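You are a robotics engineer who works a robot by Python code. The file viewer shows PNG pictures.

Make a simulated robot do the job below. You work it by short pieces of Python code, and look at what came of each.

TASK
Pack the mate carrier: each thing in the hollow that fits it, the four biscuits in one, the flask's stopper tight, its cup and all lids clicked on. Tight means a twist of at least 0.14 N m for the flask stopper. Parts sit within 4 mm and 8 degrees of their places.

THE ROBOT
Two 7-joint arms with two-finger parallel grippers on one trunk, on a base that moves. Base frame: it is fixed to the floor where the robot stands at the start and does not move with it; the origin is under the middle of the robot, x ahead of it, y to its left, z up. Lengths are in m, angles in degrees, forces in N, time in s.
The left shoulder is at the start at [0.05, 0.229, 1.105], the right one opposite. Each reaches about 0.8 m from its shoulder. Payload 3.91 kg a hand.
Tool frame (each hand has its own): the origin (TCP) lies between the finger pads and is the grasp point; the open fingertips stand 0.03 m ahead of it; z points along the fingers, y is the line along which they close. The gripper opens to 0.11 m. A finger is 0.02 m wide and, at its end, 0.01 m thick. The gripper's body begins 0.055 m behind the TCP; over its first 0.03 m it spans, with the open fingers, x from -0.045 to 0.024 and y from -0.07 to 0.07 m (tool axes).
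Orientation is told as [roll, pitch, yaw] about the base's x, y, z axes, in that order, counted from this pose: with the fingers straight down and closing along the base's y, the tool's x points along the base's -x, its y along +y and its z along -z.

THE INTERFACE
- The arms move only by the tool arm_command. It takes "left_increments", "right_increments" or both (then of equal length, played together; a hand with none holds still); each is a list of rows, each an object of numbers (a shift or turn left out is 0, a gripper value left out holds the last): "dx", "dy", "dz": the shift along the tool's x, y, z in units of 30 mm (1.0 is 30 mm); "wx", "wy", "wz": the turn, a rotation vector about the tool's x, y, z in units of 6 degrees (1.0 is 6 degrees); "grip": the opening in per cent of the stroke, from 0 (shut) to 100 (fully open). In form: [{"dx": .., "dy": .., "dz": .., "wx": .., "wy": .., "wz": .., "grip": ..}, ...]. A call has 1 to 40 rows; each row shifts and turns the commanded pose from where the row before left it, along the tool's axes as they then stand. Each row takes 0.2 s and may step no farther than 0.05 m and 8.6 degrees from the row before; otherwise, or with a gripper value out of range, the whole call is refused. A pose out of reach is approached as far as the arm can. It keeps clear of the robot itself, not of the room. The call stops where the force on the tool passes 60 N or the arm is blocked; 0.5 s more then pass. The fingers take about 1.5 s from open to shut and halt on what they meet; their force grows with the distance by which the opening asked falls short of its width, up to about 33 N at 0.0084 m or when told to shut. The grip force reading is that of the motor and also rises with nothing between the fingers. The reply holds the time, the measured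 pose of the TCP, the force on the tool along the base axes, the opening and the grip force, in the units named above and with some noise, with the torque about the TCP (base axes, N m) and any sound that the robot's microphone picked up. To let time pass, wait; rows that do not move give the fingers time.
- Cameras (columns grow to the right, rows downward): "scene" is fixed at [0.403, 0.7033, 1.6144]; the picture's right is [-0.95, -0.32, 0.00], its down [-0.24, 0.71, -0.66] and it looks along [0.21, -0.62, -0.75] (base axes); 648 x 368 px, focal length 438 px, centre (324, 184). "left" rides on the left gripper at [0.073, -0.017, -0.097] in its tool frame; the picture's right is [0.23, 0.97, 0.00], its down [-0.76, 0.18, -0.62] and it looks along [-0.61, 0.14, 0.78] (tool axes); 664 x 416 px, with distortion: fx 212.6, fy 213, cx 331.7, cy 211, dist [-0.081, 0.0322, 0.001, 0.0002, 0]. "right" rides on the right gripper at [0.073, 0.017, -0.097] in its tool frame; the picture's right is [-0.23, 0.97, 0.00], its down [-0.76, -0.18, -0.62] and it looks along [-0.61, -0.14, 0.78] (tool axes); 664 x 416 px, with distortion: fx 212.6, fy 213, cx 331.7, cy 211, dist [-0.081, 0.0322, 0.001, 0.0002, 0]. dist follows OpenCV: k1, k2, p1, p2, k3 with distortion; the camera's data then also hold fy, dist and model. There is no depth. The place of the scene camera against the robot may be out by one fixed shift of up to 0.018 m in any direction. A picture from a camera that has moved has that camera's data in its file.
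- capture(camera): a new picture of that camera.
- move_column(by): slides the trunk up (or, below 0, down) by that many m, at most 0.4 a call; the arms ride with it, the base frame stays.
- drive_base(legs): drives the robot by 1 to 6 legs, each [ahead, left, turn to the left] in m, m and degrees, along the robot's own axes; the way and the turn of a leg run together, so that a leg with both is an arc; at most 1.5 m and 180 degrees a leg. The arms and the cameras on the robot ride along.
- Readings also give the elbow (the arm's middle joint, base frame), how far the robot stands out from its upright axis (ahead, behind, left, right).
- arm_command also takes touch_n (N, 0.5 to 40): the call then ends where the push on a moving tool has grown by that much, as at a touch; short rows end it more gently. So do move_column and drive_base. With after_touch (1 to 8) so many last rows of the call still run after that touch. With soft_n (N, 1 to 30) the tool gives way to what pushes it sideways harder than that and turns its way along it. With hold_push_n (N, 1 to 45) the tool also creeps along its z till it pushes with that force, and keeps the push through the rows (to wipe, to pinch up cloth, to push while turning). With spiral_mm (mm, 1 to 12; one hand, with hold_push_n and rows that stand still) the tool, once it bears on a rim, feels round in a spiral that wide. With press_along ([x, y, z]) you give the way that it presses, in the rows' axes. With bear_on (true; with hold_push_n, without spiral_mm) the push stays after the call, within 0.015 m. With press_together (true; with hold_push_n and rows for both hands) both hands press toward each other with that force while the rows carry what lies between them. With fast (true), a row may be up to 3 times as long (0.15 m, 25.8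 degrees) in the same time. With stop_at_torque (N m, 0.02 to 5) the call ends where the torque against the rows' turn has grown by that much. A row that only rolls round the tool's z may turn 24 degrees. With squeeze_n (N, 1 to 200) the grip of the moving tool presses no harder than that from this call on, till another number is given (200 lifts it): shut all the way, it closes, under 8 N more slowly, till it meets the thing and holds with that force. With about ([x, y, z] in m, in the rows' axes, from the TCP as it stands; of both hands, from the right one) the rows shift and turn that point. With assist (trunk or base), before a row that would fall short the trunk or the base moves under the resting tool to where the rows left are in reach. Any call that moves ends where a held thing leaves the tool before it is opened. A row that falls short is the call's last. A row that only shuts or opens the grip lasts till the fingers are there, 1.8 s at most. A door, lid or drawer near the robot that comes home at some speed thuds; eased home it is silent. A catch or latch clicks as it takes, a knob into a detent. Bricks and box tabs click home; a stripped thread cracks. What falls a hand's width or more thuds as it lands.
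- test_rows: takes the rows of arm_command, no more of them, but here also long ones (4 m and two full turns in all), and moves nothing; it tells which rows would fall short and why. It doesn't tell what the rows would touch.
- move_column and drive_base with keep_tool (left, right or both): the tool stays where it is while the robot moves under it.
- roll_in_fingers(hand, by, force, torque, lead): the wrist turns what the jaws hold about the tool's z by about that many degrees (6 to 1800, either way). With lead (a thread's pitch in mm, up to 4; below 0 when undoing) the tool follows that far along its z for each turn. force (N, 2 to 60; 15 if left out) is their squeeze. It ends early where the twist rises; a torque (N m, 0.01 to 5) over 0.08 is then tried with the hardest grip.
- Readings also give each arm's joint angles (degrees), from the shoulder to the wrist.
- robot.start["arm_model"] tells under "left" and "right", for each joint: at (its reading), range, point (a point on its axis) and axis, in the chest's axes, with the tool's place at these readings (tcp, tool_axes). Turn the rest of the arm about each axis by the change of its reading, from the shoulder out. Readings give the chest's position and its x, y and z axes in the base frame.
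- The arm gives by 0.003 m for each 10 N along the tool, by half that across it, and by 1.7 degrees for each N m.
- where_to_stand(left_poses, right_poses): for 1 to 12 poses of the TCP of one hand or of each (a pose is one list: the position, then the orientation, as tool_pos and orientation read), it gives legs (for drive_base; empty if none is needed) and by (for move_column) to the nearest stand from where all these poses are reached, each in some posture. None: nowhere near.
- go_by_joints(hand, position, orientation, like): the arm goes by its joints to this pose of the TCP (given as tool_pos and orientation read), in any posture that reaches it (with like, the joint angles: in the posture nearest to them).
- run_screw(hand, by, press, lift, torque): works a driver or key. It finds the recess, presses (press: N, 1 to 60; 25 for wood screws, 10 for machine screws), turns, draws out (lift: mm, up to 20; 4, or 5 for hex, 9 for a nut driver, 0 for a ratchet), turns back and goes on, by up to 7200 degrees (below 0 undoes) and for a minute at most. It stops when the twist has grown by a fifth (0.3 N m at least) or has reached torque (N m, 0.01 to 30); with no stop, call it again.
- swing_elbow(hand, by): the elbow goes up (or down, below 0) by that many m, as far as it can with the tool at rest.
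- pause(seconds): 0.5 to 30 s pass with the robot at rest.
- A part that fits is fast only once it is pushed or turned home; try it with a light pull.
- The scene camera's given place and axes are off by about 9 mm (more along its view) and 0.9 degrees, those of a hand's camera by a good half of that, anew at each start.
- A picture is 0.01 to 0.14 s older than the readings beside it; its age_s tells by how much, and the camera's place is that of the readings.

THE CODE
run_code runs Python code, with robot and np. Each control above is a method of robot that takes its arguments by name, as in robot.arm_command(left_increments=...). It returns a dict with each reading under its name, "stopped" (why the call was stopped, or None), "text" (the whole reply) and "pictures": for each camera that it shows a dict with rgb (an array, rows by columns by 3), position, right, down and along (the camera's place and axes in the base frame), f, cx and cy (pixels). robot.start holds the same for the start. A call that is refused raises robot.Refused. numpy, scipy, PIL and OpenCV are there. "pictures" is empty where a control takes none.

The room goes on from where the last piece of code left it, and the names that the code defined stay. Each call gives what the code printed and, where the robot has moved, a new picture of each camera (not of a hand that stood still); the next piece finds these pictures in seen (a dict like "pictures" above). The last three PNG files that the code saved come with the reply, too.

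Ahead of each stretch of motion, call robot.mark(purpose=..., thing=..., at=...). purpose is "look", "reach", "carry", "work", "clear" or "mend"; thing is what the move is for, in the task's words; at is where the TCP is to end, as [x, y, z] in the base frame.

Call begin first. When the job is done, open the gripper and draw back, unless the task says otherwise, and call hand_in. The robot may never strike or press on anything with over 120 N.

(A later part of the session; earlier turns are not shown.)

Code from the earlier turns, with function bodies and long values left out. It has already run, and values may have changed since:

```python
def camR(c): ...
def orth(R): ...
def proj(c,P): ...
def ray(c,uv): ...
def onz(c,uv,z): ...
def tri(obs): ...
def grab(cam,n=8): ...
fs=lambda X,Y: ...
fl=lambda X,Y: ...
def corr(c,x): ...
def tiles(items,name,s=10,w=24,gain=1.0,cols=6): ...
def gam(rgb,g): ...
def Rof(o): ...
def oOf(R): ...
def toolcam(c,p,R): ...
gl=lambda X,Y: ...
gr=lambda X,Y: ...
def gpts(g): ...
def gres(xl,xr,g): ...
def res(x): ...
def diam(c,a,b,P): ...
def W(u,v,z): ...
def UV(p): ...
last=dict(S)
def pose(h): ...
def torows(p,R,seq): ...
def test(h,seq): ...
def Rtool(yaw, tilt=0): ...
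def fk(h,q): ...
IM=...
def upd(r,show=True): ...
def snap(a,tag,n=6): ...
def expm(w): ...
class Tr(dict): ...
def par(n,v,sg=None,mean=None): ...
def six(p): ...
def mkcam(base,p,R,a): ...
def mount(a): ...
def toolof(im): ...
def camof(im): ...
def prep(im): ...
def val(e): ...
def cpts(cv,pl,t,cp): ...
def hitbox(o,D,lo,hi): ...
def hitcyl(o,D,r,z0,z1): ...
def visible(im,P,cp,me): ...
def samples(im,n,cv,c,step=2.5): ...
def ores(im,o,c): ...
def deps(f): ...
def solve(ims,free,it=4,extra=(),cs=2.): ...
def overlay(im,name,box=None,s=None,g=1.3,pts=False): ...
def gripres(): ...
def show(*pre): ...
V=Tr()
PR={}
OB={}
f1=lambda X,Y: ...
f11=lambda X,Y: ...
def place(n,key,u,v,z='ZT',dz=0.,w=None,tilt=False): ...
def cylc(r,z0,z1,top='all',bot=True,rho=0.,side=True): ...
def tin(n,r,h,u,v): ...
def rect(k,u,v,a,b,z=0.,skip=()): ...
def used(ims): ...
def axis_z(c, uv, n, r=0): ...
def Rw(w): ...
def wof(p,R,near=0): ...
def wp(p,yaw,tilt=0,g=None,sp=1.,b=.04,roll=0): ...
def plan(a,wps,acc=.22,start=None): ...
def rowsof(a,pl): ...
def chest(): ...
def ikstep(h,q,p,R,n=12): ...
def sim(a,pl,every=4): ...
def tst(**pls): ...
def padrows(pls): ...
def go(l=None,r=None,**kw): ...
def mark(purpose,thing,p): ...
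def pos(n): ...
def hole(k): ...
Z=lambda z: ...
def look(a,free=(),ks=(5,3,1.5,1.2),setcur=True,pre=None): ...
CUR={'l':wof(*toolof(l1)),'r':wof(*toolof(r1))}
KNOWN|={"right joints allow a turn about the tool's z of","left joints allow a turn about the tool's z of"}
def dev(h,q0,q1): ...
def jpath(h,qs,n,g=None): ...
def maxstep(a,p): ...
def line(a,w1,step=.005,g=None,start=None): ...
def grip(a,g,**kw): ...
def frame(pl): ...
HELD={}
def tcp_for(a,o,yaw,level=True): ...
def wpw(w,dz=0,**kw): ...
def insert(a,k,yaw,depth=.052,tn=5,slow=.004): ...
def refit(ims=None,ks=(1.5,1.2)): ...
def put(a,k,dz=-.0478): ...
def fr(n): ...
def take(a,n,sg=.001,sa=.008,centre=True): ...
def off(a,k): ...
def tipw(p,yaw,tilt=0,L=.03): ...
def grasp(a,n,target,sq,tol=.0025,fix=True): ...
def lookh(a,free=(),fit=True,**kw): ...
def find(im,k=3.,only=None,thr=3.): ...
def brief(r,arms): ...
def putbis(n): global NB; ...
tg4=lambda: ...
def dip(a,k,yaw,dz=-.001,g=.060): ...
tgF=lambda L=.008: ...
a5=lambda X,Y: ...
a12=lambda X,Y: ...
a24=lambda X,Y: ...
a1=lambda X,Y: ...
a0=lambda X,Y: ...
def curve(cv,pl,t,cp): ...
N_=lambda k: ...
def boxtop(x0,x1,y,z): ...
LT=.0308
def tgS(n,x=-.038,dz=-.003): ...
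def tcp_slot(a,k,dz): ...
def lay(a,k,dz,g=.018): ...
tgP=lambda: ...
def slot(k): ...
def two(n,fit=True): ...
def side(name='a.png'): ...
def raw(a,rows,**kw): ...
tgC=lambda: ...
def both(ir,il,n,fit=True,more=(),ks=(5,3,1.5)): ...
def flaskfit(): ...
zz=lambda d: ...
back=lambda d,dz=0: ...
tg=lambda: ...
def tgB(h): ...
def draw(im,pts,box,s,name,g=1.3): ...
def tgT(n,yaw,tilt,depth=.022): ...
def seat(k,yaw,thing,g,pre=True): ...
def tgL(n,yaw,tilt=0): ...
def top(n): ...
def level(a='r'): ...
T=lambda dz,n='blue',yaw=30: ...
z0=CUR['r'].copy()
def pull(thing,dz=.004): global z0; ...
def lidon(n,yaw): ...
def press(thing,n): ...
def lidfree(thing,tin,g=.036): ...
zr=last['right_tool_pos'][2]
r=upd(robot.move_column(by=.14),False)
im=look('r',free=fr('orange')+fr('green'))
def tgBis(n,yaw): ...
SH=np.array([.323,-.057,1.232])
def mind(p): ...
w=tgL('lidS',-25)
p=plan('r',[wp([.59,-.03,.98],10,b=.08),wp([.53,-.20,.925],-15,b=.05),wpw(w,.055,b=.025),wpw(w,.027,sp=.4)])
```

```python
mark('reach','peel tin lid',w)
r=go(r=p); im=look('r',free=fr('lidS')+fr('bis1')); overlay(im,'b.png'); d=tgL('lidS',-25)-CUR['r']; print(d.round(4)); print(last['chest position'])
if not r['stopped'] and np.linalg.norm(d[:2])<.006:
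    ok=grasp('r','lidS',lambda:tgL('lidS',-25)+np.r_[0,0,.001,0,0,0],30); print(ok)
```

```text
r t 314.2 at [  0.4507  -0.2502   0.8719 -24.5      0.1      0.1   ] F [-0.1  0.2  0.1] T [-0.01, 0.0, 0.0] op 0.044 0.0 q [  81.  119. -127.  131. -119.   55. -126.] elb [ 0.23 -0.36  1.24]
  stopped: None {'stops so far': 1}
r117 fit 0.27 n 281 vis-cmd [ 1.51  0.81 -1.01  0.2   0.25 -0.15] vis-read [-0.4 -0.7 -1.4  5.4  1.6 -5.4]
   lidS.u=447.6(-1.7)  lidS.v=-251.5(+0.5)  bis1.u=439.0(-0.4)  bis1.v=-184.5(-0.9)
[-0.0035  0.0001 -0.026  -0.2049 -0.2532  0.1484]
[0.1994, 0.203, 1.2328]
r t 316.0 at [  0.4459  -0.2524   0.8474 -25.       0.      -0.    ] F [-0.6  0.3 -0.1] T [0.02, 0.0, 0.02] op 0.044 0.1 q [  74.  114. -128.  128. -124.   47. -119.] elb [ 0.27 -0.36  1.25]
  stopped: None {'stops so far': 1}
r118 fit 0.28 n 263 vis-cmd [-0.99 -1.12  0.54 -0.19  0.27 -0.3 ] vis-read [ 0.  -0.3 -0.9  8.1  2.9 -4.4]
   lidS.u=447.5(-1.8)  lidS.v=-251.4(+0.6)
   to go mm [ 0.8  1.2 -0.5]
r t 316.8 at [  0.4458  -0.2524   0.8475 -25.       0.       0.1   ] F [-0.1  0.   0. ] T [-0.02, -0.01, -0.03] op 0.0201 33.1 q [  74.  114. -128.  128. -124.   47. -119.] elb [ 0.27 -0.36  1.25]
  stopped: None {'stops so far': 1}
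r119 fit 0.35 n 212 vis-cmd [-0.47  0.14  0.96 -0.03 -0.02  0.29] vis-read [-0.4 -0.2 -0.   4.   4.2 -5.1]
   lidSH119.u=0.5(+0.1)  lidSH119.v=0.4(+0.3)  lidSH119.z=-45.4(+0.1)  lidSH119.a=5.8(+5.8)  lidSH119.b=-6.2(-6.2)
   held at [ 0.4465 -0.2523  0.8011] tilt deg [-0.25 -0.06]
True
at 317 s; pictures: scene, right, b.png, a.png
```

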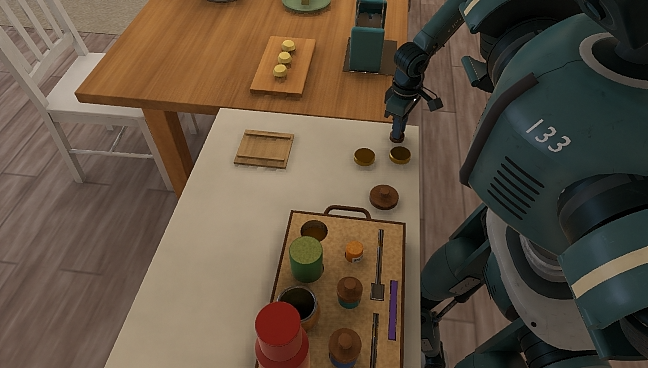

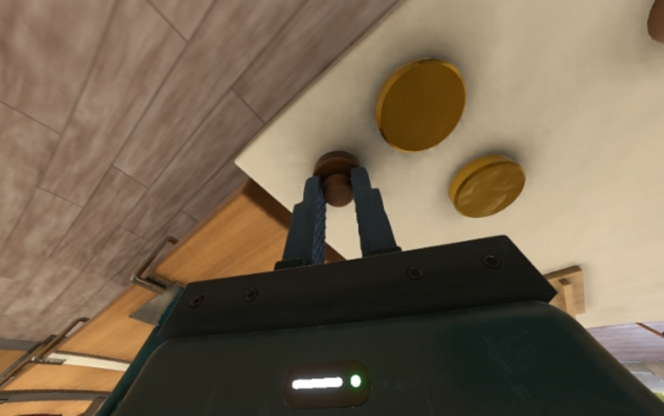

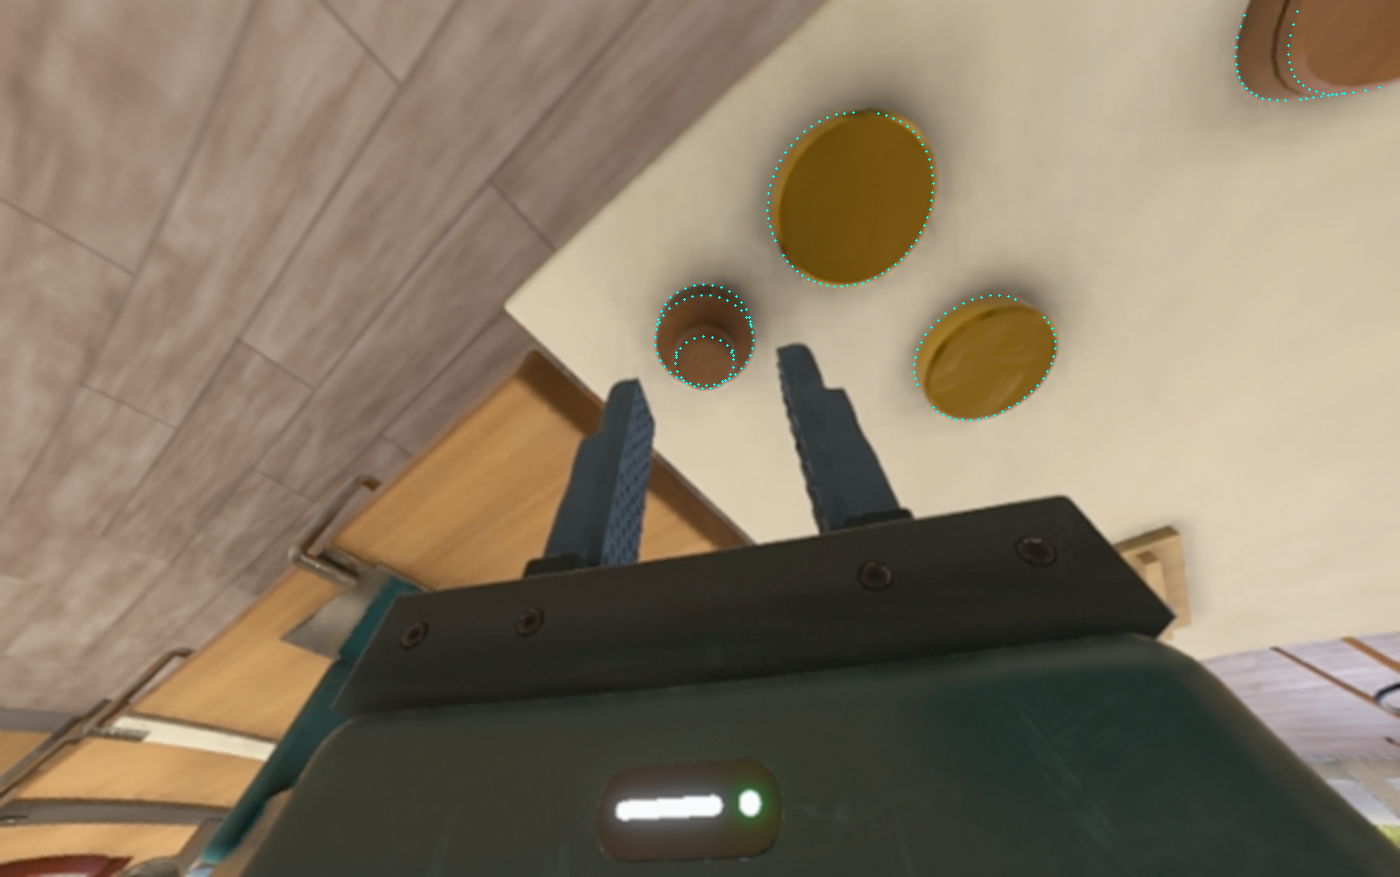

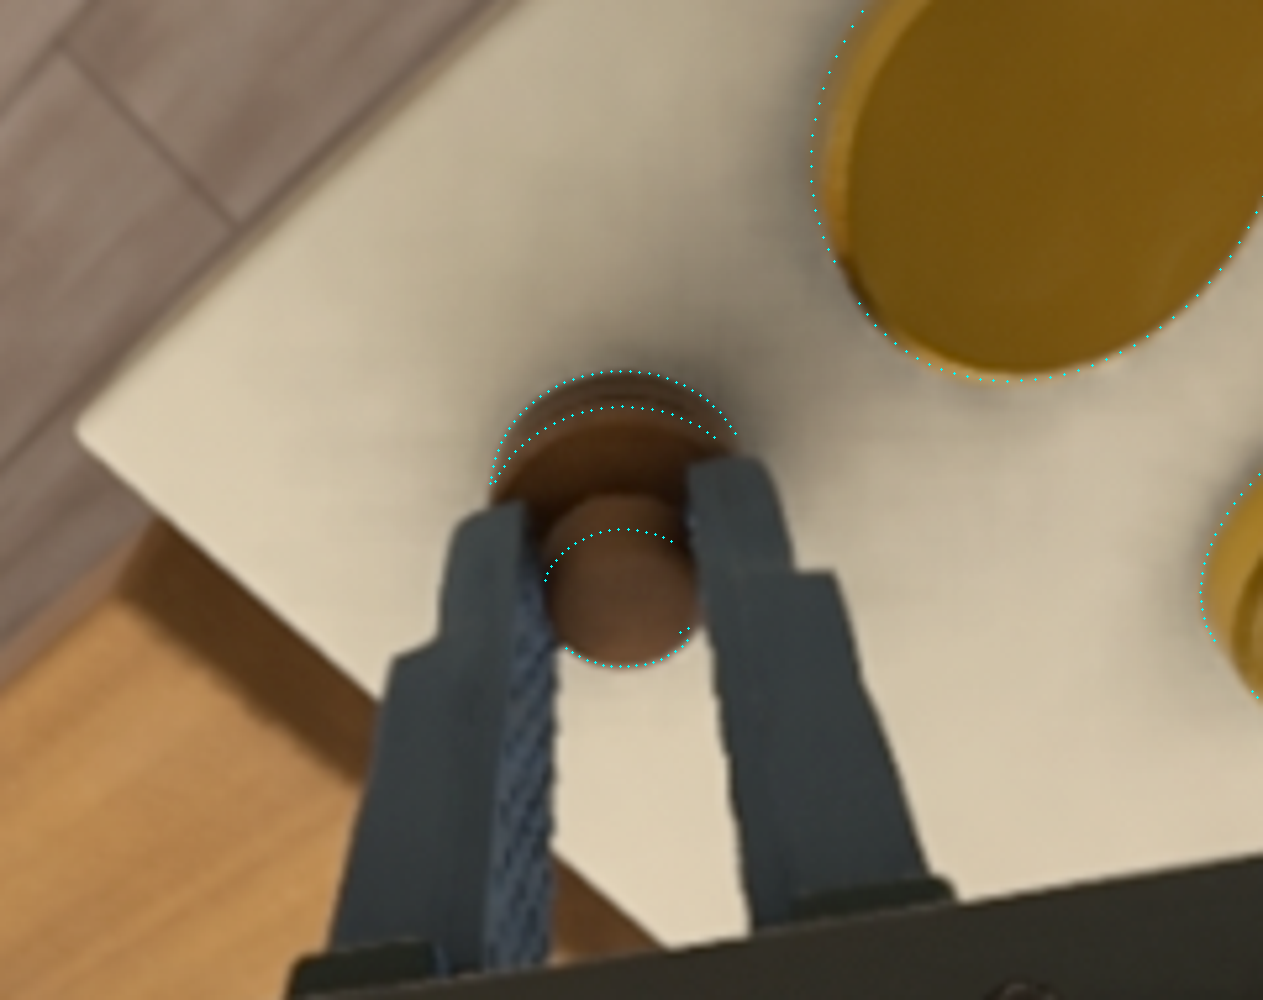

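```python
KNOWN=set(KNOWN)|{'stops so far'}
print(OB['orange']['curves'])
ims=[i for i in IM if i['tag'] in ('r74','r77','r87','r90','r94','r97','r103','r105','r111','r114','r116')]
PR['orange.r']=(.0157,.0005)
for k in (2,1.5,1.2):
    for i in ims: find(i,k); i['obs']=[o for o in i['obs'] if o[0]=='orange']
    print(solve(ims,['orangeC.u','orangeC.v','orangeC.dz','orange.r','orange.ri']))
show('orangeC','orange.r'); print(top('orange'),hole('h5'),V['h5.r'] if 'h5.r' in V else '')
overlay(ims[1],'a.png',(30,0,230,130)); overlay(ims[7],'b.png',(150,100,270,200))
ims=[i for i in IM if i['tag'] in ('r100','r101','r117','r118')]
for k in (2,1.5,1.2):
    for i in ims: find(i,k); i['obs']=[o for o in i['obs'] if o[0]=='lidS']
    print(solve(ims,['lidS.u','lidS.v','lidS.r']+[i['tag']+'.d%d'%k for i in ims for k in range(6)]))
show('lidS.','r117.','r118.'); w118=wof(*toolof(ims[-1]),-25); print(w118); overlay(ims[-1],'c.png',(280,120,400,220))
```

```text
[('c', 'orange.r', 'orange.h', 'far', 0.0), ('c', 'orange.r', 0.0, 'near', 0.0), ('s', 'orange.r', 0.0, 'orange.r', 'orange.h', 1), ('s', 'orange.r', 0.0, 'orange.r', 'orange.h', -1), ('c', 'orange.ri', 'orange.h', 'near', 0.0)]
0.3628729749102887
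0.24992631361687356
0.22130365128213034
orangeC.dz=-48.5(0.0)  orangeC.u=528.8(0.0)  orangeC.v=150.1(0.0)
orange.r=15.9(0.0)  orange.ri=14.8(0.0)
[0.5288 0.1501 0.8846] [0.5297 0.1497 0.8572] 0.016996636262433137
0.46151457525062994
0.32797796594616024
0.2265740709473923
lidS.r=19.0(0.0)  lidS.u=447.9(0.5)  lidS.v=-251.3(0.5)
r117.d0=-0.5(0.5)  r117.d1=-0.1(0.5)  r117.d2=-1.0(0.4)  r117.d3=-0.0(1.4)  r117.d4=0.2(1.4)  r117.d5=-0.0(1.4)
r118.d0=-0.1(0.5)  r118.d1=0.3(0.5)  r118.d2=-0.3(0.3)  r118.d3=0.3(1.4)  r118.d4=0.2(1.4)  r118.d5=0.0(1.4)
[  0.4465  -0.252    0.8462 -24.9371  -0.0606   0.0435]
at 317 s; pictures: a.png, b.png, c.png
```

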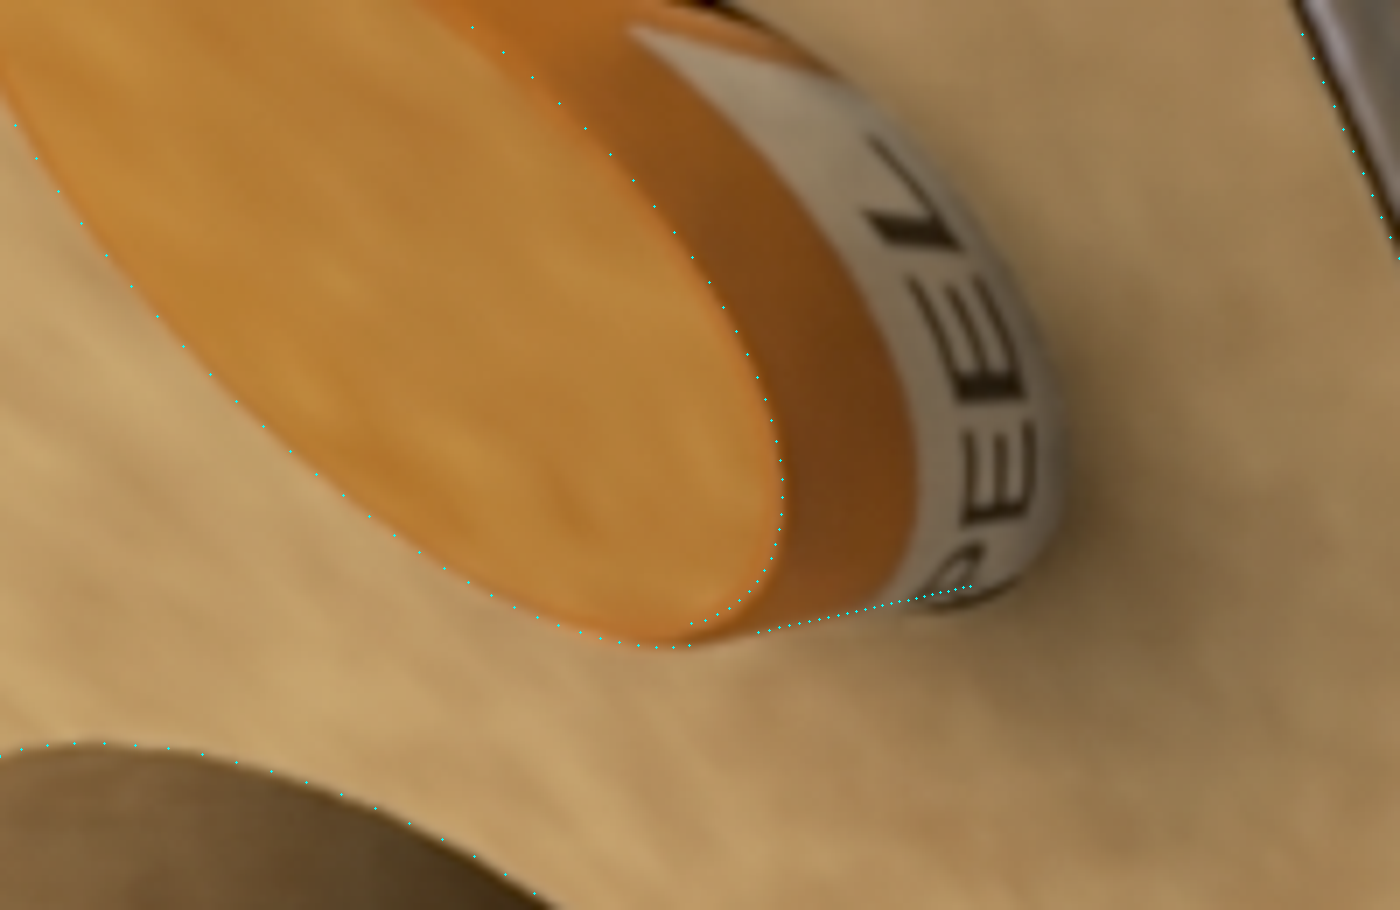

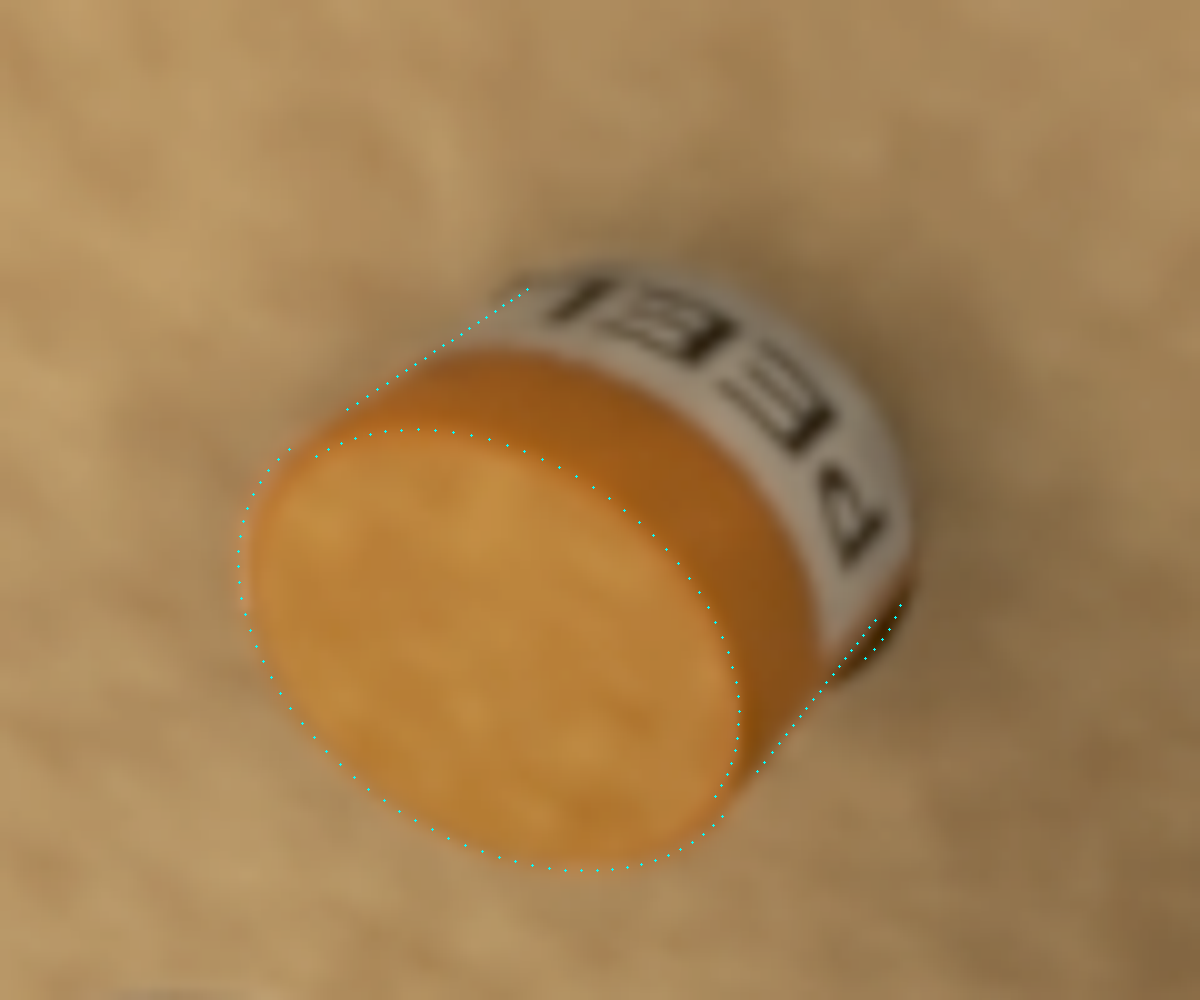

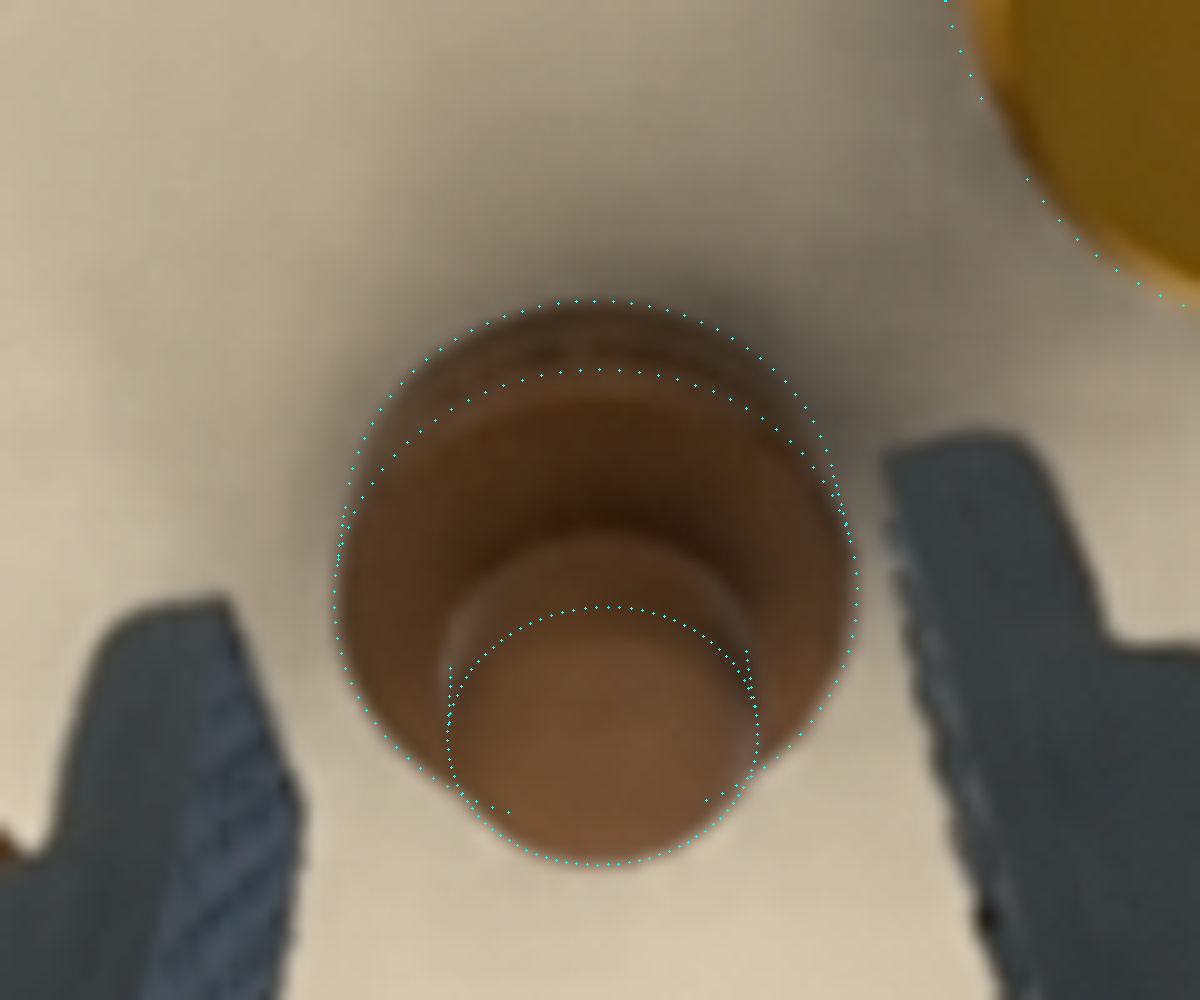

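```python
pl=HELD['r'][1]; pl['Rg']=Rw(w118); level()
for k,v,s_ in (('u',.0009,.0004),('v',-.0003,.0004),('z',-.046,.0001)): V[pl[k]]=v; PR[pl[k]]=(v,s_)
im=lookh('r',setcur=False); CUR['r']=w118.copy()
w=tcp_for('r',top('orange')+Z(.012),20,level=False); c0=CUR['r']; print(w)
p=plan('r',[wpw(c0,.05,b=.025),wp([.54,-.19,.93],-14,b=.05),wp([.59,-.02,.965],8,b=.07),wpw(w,.03,b=.02,sp=.8),wpw(w,sp=.4)]); mind(p)
if tst(r=p):
    mark('carry','peel tin lid',tcp_for('r',top('orange')+Z(-.007),20))
    r=go(r=p); im=lookh('r',fit=False); d=off('r',top('orange')); overlay(im,'a.png',(240,90,440,240))
```

```text
r120 fit 0.33 n 214 vis-cmd [ 0.11 -0.03 -0.32  0.01 -0.01 -0.1 ] vis-read [-0.3 -0.2 -0.4  5.5  3.4 -4.9]
   lidSH119.u=1.0(+0.1)  lidSH119.v=-0.2(+0.1)  lidSH119.z=-46.0(-0.0)  lidSH119.a=-0.0(-0.0)  lidSH119.b=-1.0(-1.0)
   held at [ 0.4471 -0.2525  0.8002] tilt deg [ 0.16 -0.26]
[ 0.528   0.1496  0.9426 20.     -0.0606  0.0435]
shoulder-wrist [0.298 0.288 0.274 0.269 0.271 0.27  0.266 0.265 0.268 0.271 0.273 0.274 0.279 0.286 0.294 0.302 0.306 0.307]
test: [18] every row is in reach
r t 320.7 at [ 0.5277  0.1518  0.9413 19.7    -0.1     0.2   ] F [ 0.5 -0.1 -0.1] T [0.01, 0.02, 0.01] op 0.0201 32.9 q [  79.   28. -101.  127. -107.   83.  -89.] elb [ 0.62 -0.13  1.18]
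r121 fit 0.11 n 987 vis-cmd [ 1.83  0.51 -0.21 -0.29 -0.    0.01] vis-read [ 1.4 -1.6  0.3  1.   0.4 -0.3]
   held at [0.5307 0.1506 0.8964] tilt deg [-0.04 -0.03]
   off mm [ 1.83  0.5  11.79]
at 321 s; pictures: scene, right, a.png
```

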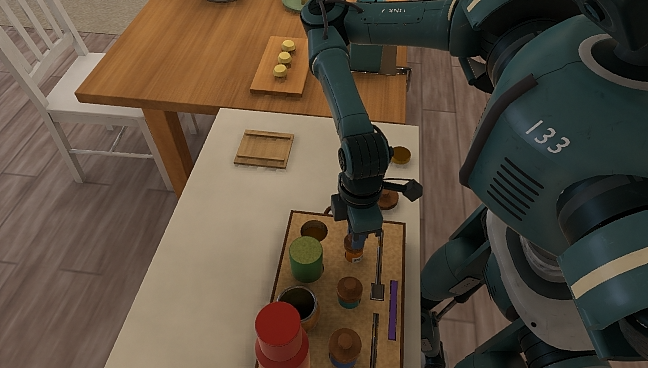

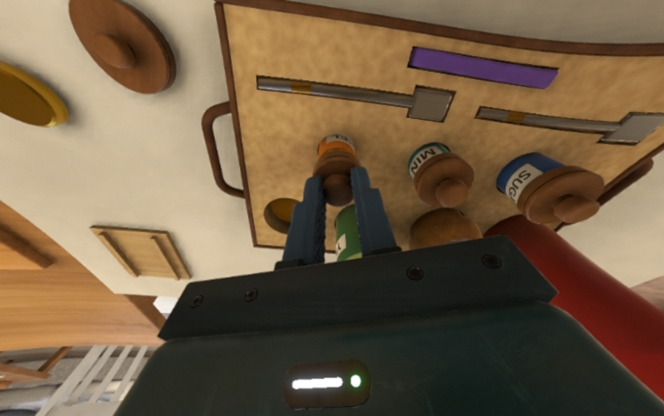

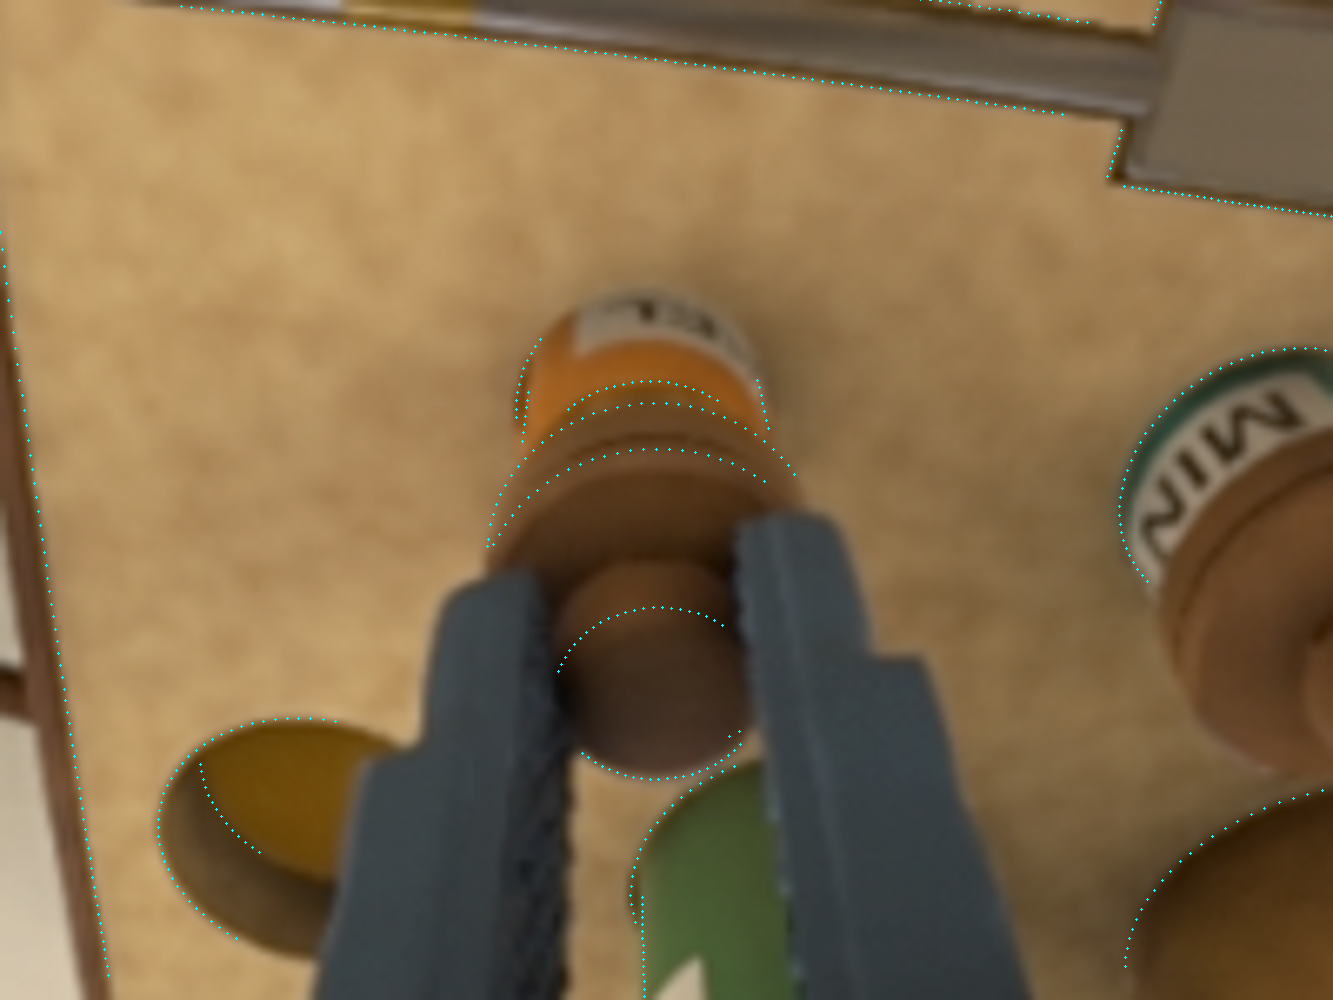

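```python
OB['orange']['curves']=[]
CUR['r'][:2]=w[:2]+.35*(CUR['r'][:2]-w[:2])
d=lidon('orange',20)
if d[2]<-.005:
    h=press('peel tin lid','orange')
    if h: r=pull('peel tin lid')
```

```text
r t 321.8 at [ 0.5281  0.149   0.9345 20.3    -0.1     0.1   ] F [-0.3  0.5 -0.1] T [0.01, 0.0, 0.01] op 0.0201 33.1 q [  78.   27. -102.  126. -109.   82.  -89.] elb [ 0.62 -0.13  1.17]
r122 fit 0.12 n 952 vis-cmd [ 0.43  0.31 -0.32  0.22 -0.03 -0.01] vis-read [ 0.3  0.2 -0.8  0.2  0.5 -2. ]
   held at [0.5293 0.1505 0.8873] tilt deg [-0.07 -0.06]
   off mm [0.45 0.33 2.68]
r t 324.0 at [ 0.5283  0.149   0.9261 20.3    -0.1     0.1   ] F [-0.5  0.3  1.5] T [-0.02, 0.0, 0.0] op 0.0201 33.2 q [  78.   27. -103.  126. -110.   82.  -89.] elb [ 0.62 -0.13  1.17]
  stopped: stopped in row 9 (right hand): the force on the tool changed by as much as was asked; the commanded pose now lies on the row's line, as far along as the tool got {}
heard None
r123 fit 0.12 n 931 vis-cmd [ 0.51  1.03 -0.69 -0.07 -0.02 -0.03] vis-read [ 0.5 -0.3 -0.2  1.  -0.3 -1. ]
   held at [0.5297 0.1506 0.8794] tilt deg [-0.11 -0.04]
   off mm [ 0.89  0.44 -5.18]
r t 325.9 at [ 0.5283  0.1501  0.9248 20.2    -0.1    -0.    ] F [ 0.5 -0.1  0.8] T [0.05, -0.04, 0.01] op 0.0201 33.2 q [  77.   28. -103.  126. -110.   82.  -89.] elb [ 0.62 -0.13  1.16]
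  stopped: stopped in row 7 (right hand): the force on the tool changed by as much as was asked; the commanded pose now lies on the row's line, as far along as the tool got {'heard': 'snap'}
heard snap
r124 fit 0.12 n 933 vis-cmd [ 0.6  -0.67 -0.62  0.01 -0.1  -0.04] vis-read [ 0.7 -0.9 -0.1 -0.  -0.7 -0.6]
   held at [0.5298 0.1501 0.8782] tilt deg [-0.14 -0.17]
   off mm [ 1.02 -0.04 -6.41]
r t 327.0 at [ 0.5281  0.1493  0.9294 20.3     0.      0.2   ] F [-0.  -0.1 -0.2] T [0.04, -0.02, -0.02] op 0.0201 32.9 q [  78.   28. -103.  126. -110.   82.  -89.] elb [ 0.61 -0.13  1.17]
heard None
at 327 s; pictures: scene, right, a.png, b.png
```

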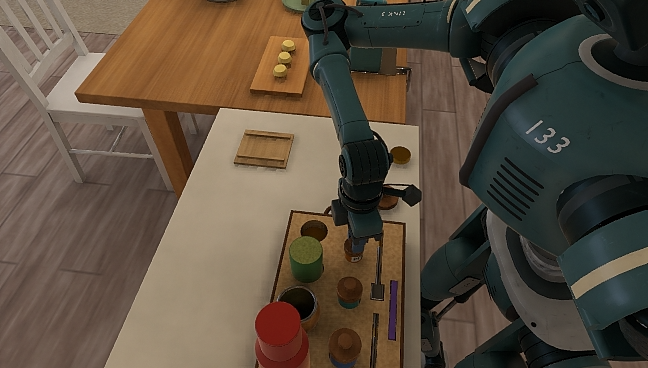

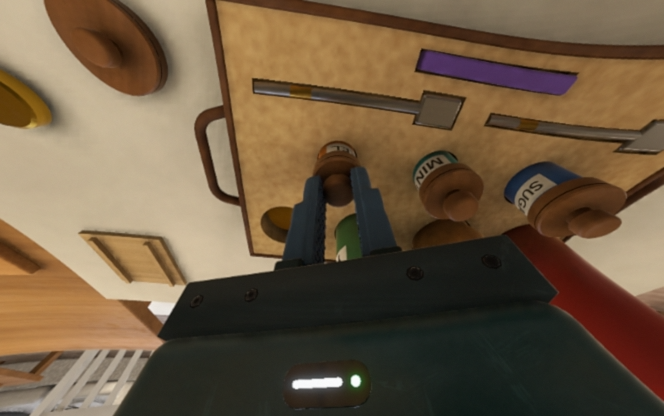

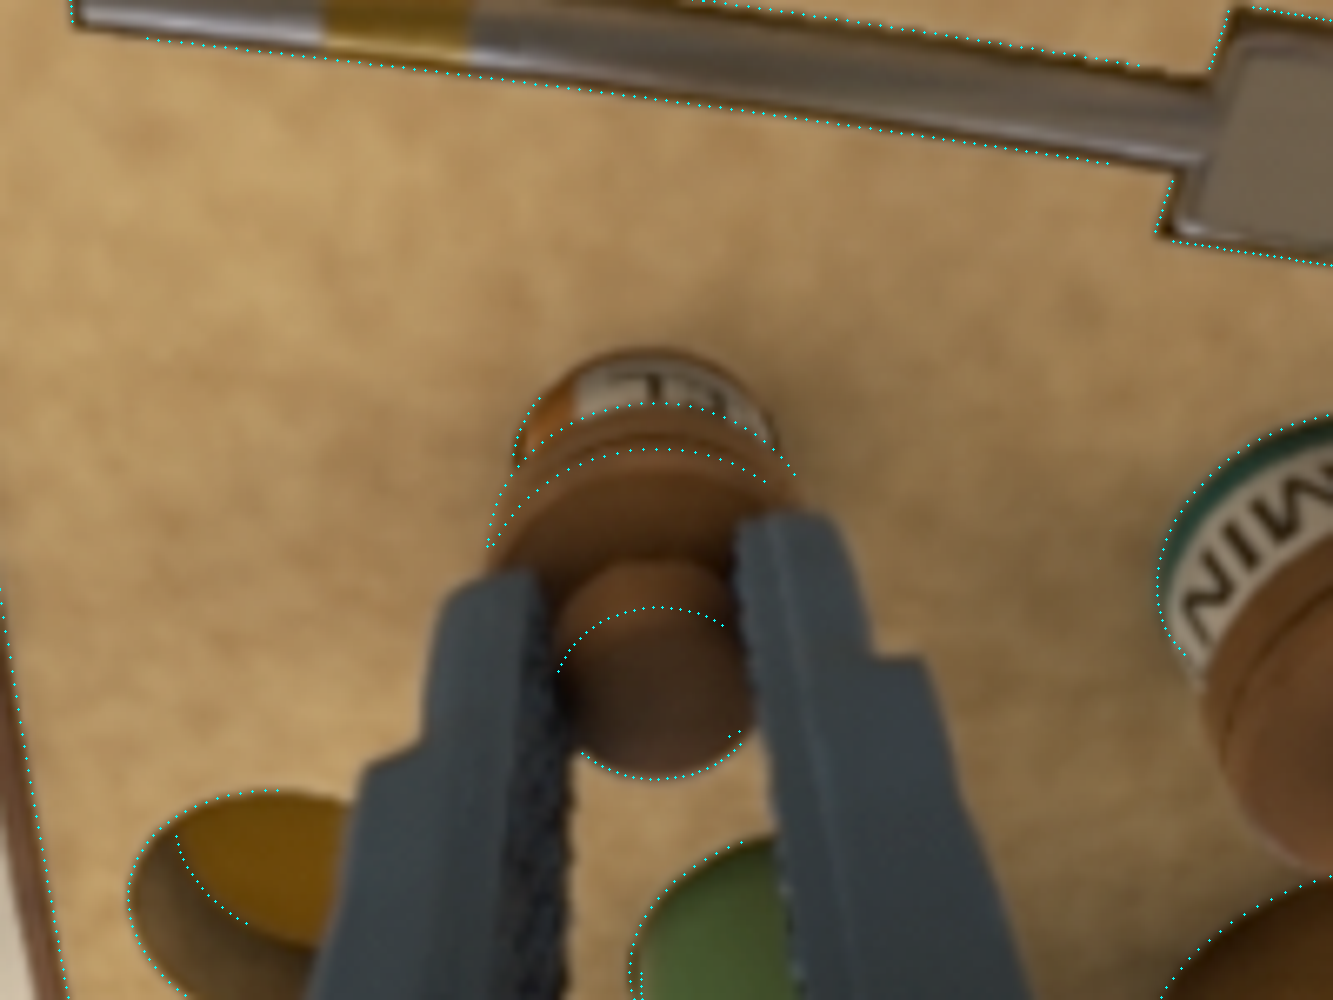

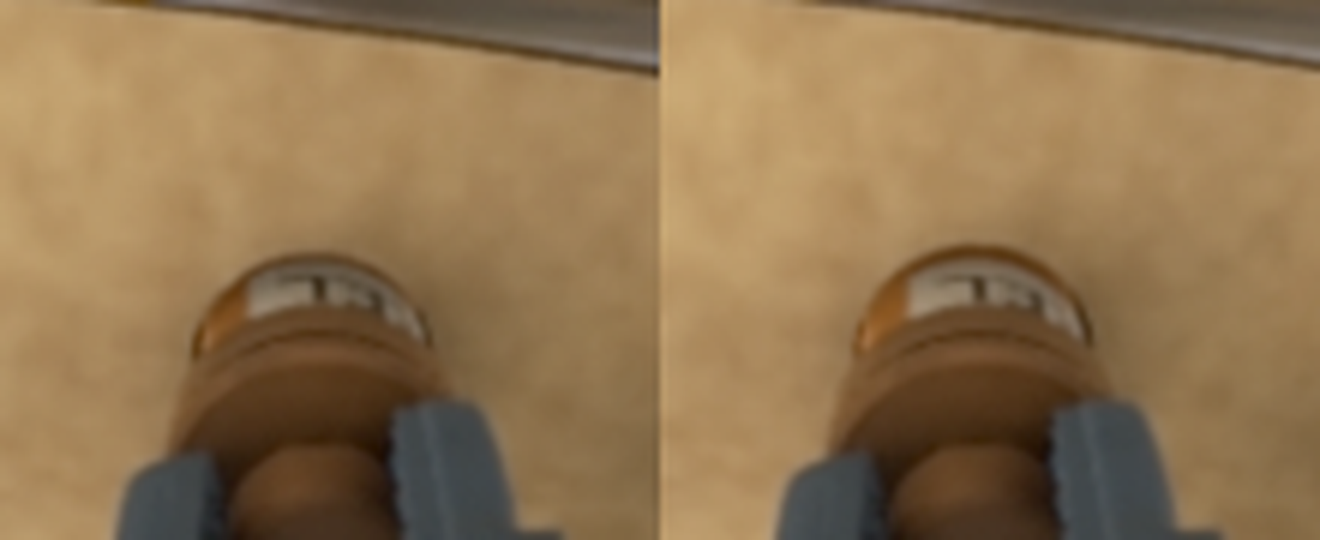

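```python
lidfree('peel tin lid','orange',.036)
w=tgBis('bis2',5); c0=CUR['r']
p=plan('r',[wpw(c0,.04,b=.018),wp([.585,-.02,.95],12,b=.06,g=.076),wpw(w,.06,b=.03),wpw(w,.022,sp=.4)]); mind(p)
if tst(r=p):
    mark('reach','biscuit',w)
    r=go(r=p); im=look('r',free=fr('bis2')+fr('bis1')+fr('lidL')); overlay(im,'b.png'); d=tgBis('bis2',5)-CUR['r']; print(d.round(4))
```

```text
r t 327.7 at [ 0.5285  0.149   0.9238 20.1     0.      0.1   ] F [-0.  -0.6  0.8] T [-0.01, -0.02, -0.01] op 0.0201 32.5 q [  77.   27. -103.  126. -110.   82.  -89.] elb [ 0.62 -0.14  1.17]
r t 328.2 at [ 0.5284  0.149   0.9238 20.1     0.      0.1   ] F [ 0.2 -0.2 -0. ] T [-0.04, 0.0, -0.03] op 0.036 0.0 q [  77.   27. -103.  126. -110.   82.  -89.] elb [ 0.62 -0.14  1.17]
r125 fit 0.11 n 994 vis-cmd [-1.12 -0.62 -0.24 -0.01  0.15  0.09] vis-read [-0.  -0.6  0.5  0.4 -0.8 -0. ]
   lidSC.u=528.5(-0.4)  lidSC.v=148.9(-1.2)  lidSC.z=878.1(+1.1)
   lid vs tin top mm [-0.4 -1.2 -6.4]
shoulder-wrist [0.311 0.306 0.295 0.284 0.276 0.274 0.272 0.268 0.264 0.265 0.269 0.277 0.286 0.293 0.296]
test: [15] every row is in reach
r t 331.6 at [ 0.5264 -0.1664  0.8584  4.7     0.      0.1   ] F [0.6 0.9 0. ] T [0.02, 0.03, 0.01] op 0.0759 0.0 q [  67.   92. -112.  130. -122.   57. -128.] elb [ 0.38 -0.36  1.22]
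r126 fit 0.27 n 273 vis-cmd [-0.04  0.51  0.19 -0.3   0.02  0.26] vis-read [ 0.   0.  -0.5 -3.6  1.6 -0. ]
   bis2.u=526.1(-1.2)  bis2.v=-165.7(-0.2)  bis1.u=437.9(-1.6)  bis1.v=-184.7(-1.2)  lidL.u=472.8(-1.5)  lidL.v=-45.4(-0.4)
[-0.0004  0.0003 -0.0222  0.3029 -0.0201 -0.2638]
at 332 s; pictures: scene, right, a.png, b.png
```

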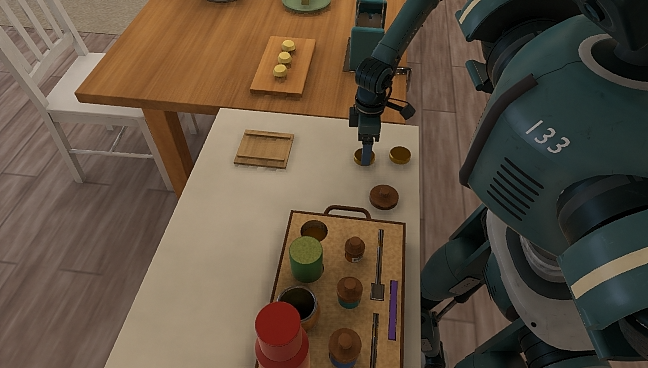

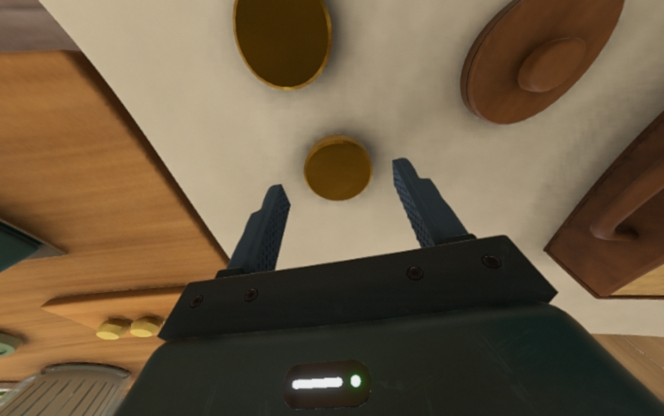

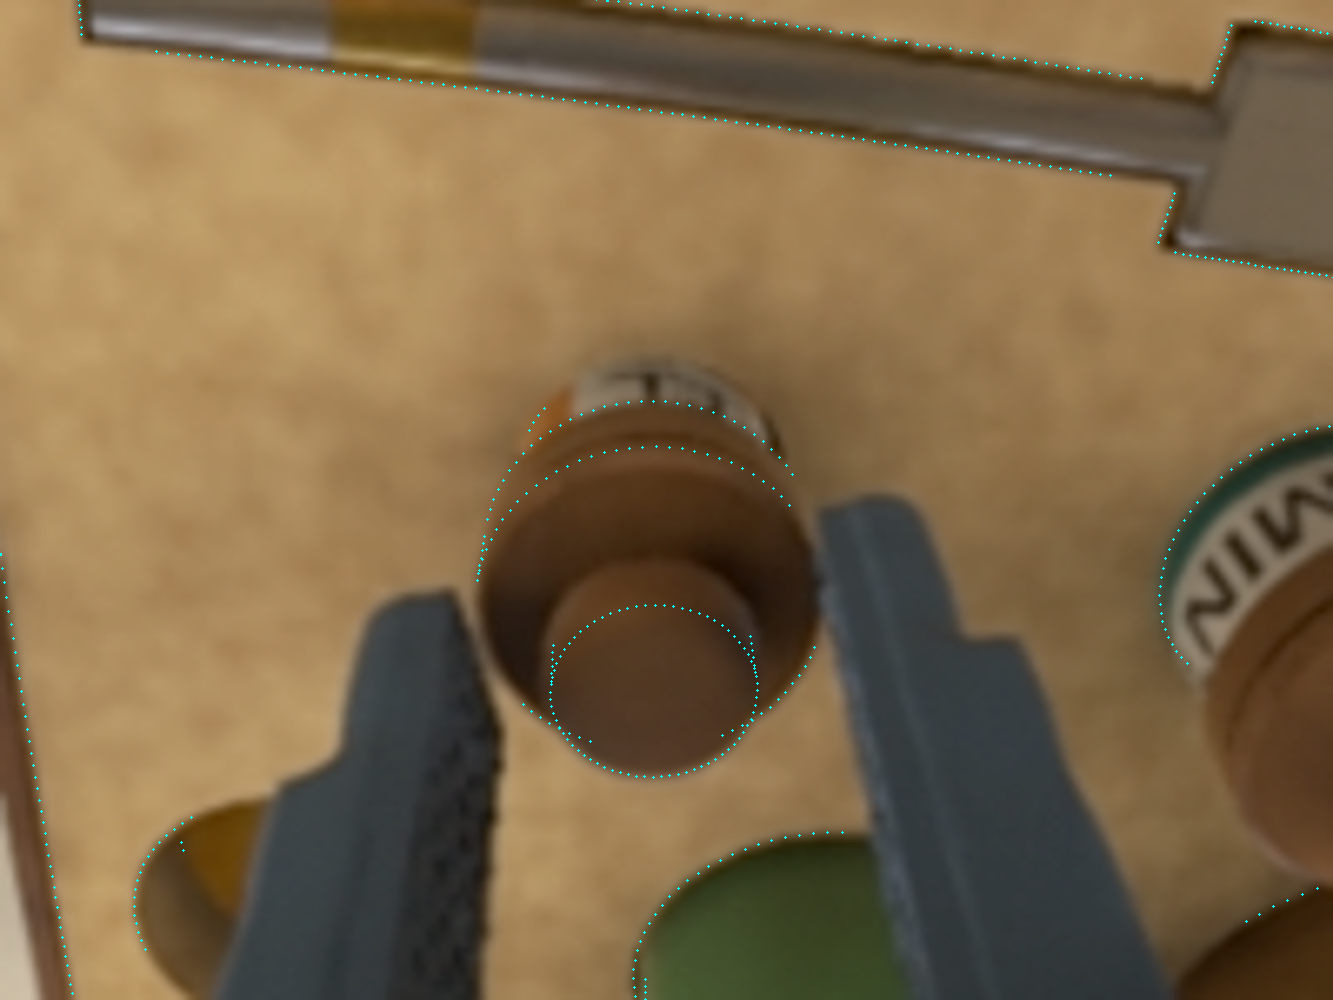

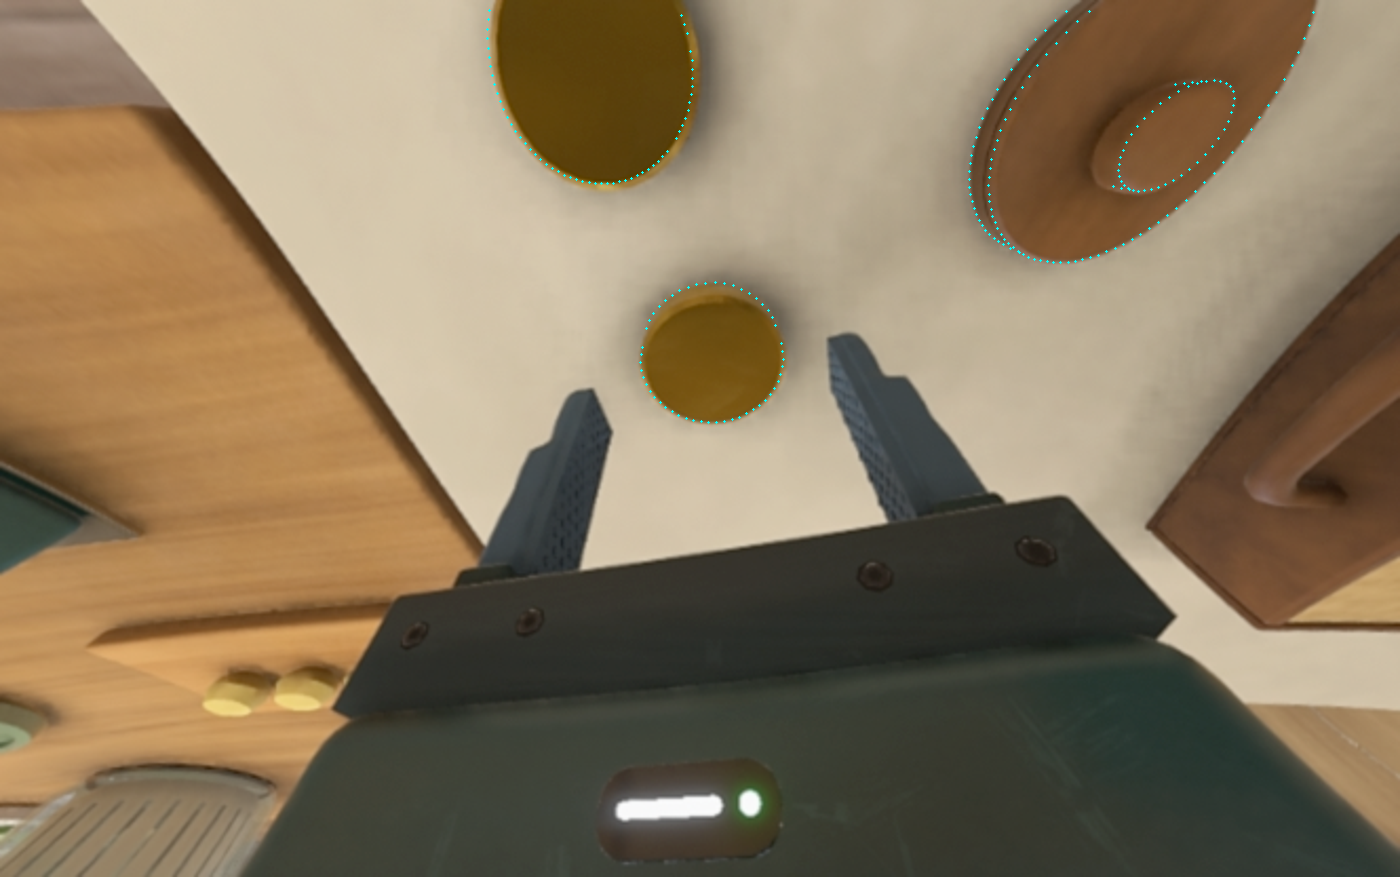

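```python
def tgBis(n,yaw): return tipw(pos(n)+Z(.0055),yaw,0,LT)
cb1=OB['bis1']['curves']; OB['bis1']=dict(OB['bis1'],curves=[])
ok=grasp('r','bis2',lambda:tgBis('bis2',5),12); print(ok)
overlay(IM[-2],'b.png',(260,110,420,240))
```

```text
r t 333.3 at [ 0.5245 -0.1647  0.836   5.3    -0.2    -0.    ] F [0.5 0.  1.4] T [0.01, -0.02, 0.01] op 0.0759 0.0 q [  64.   89. -113.  127. -125.   54. -126.] elb [ 0.39 -0.36  1.21]
r127 fit 0.20 n 241 vis-cmd [-0.64  1.29 -0.83  0.35 -0.17  0.08] vis-read [ 0.2  1.3 -0.6 -0.3  0.5 -0.2]
   bis2.u=526.2(-1.1)  bis2.v=-165.2(+0.4)
   to go mm [ 0.7 -0.7  0.8]
r t 335.7 at [ 0.5244 -0.1647  0.8363  5.3    -0.1     0.1   ] F [-0.  -0.2  0.1] T [0.01, 0.02, 0.01] op 0.0517 9.8 q [  64.   89. -113.  127. -125.   54. -125.] elb [ 0.39 -0.36  1.22]
r128 fit 0.20 n 215 vis-cmd [-0.32  0.03  0.71 -0.01 -0.02  0.07] vis-read [ 0.1  1.3 -0.1 -0.7 -0.4 -0.1]
   bis2H128.u=0.8(+0.1)  bis2H128.v=0.3(+0.3)  bis2H128.z=-35.5(-0.1)  bis2H128.a=-1.2(-1.2)  bis2H128.b=-0.1(-0.1)
   held at [ 0.5259 -0.1642  0.8007] tilt deg [-0.03  0.14]
True
at 336 s; pictures: scene, right, a.png, b.png
```

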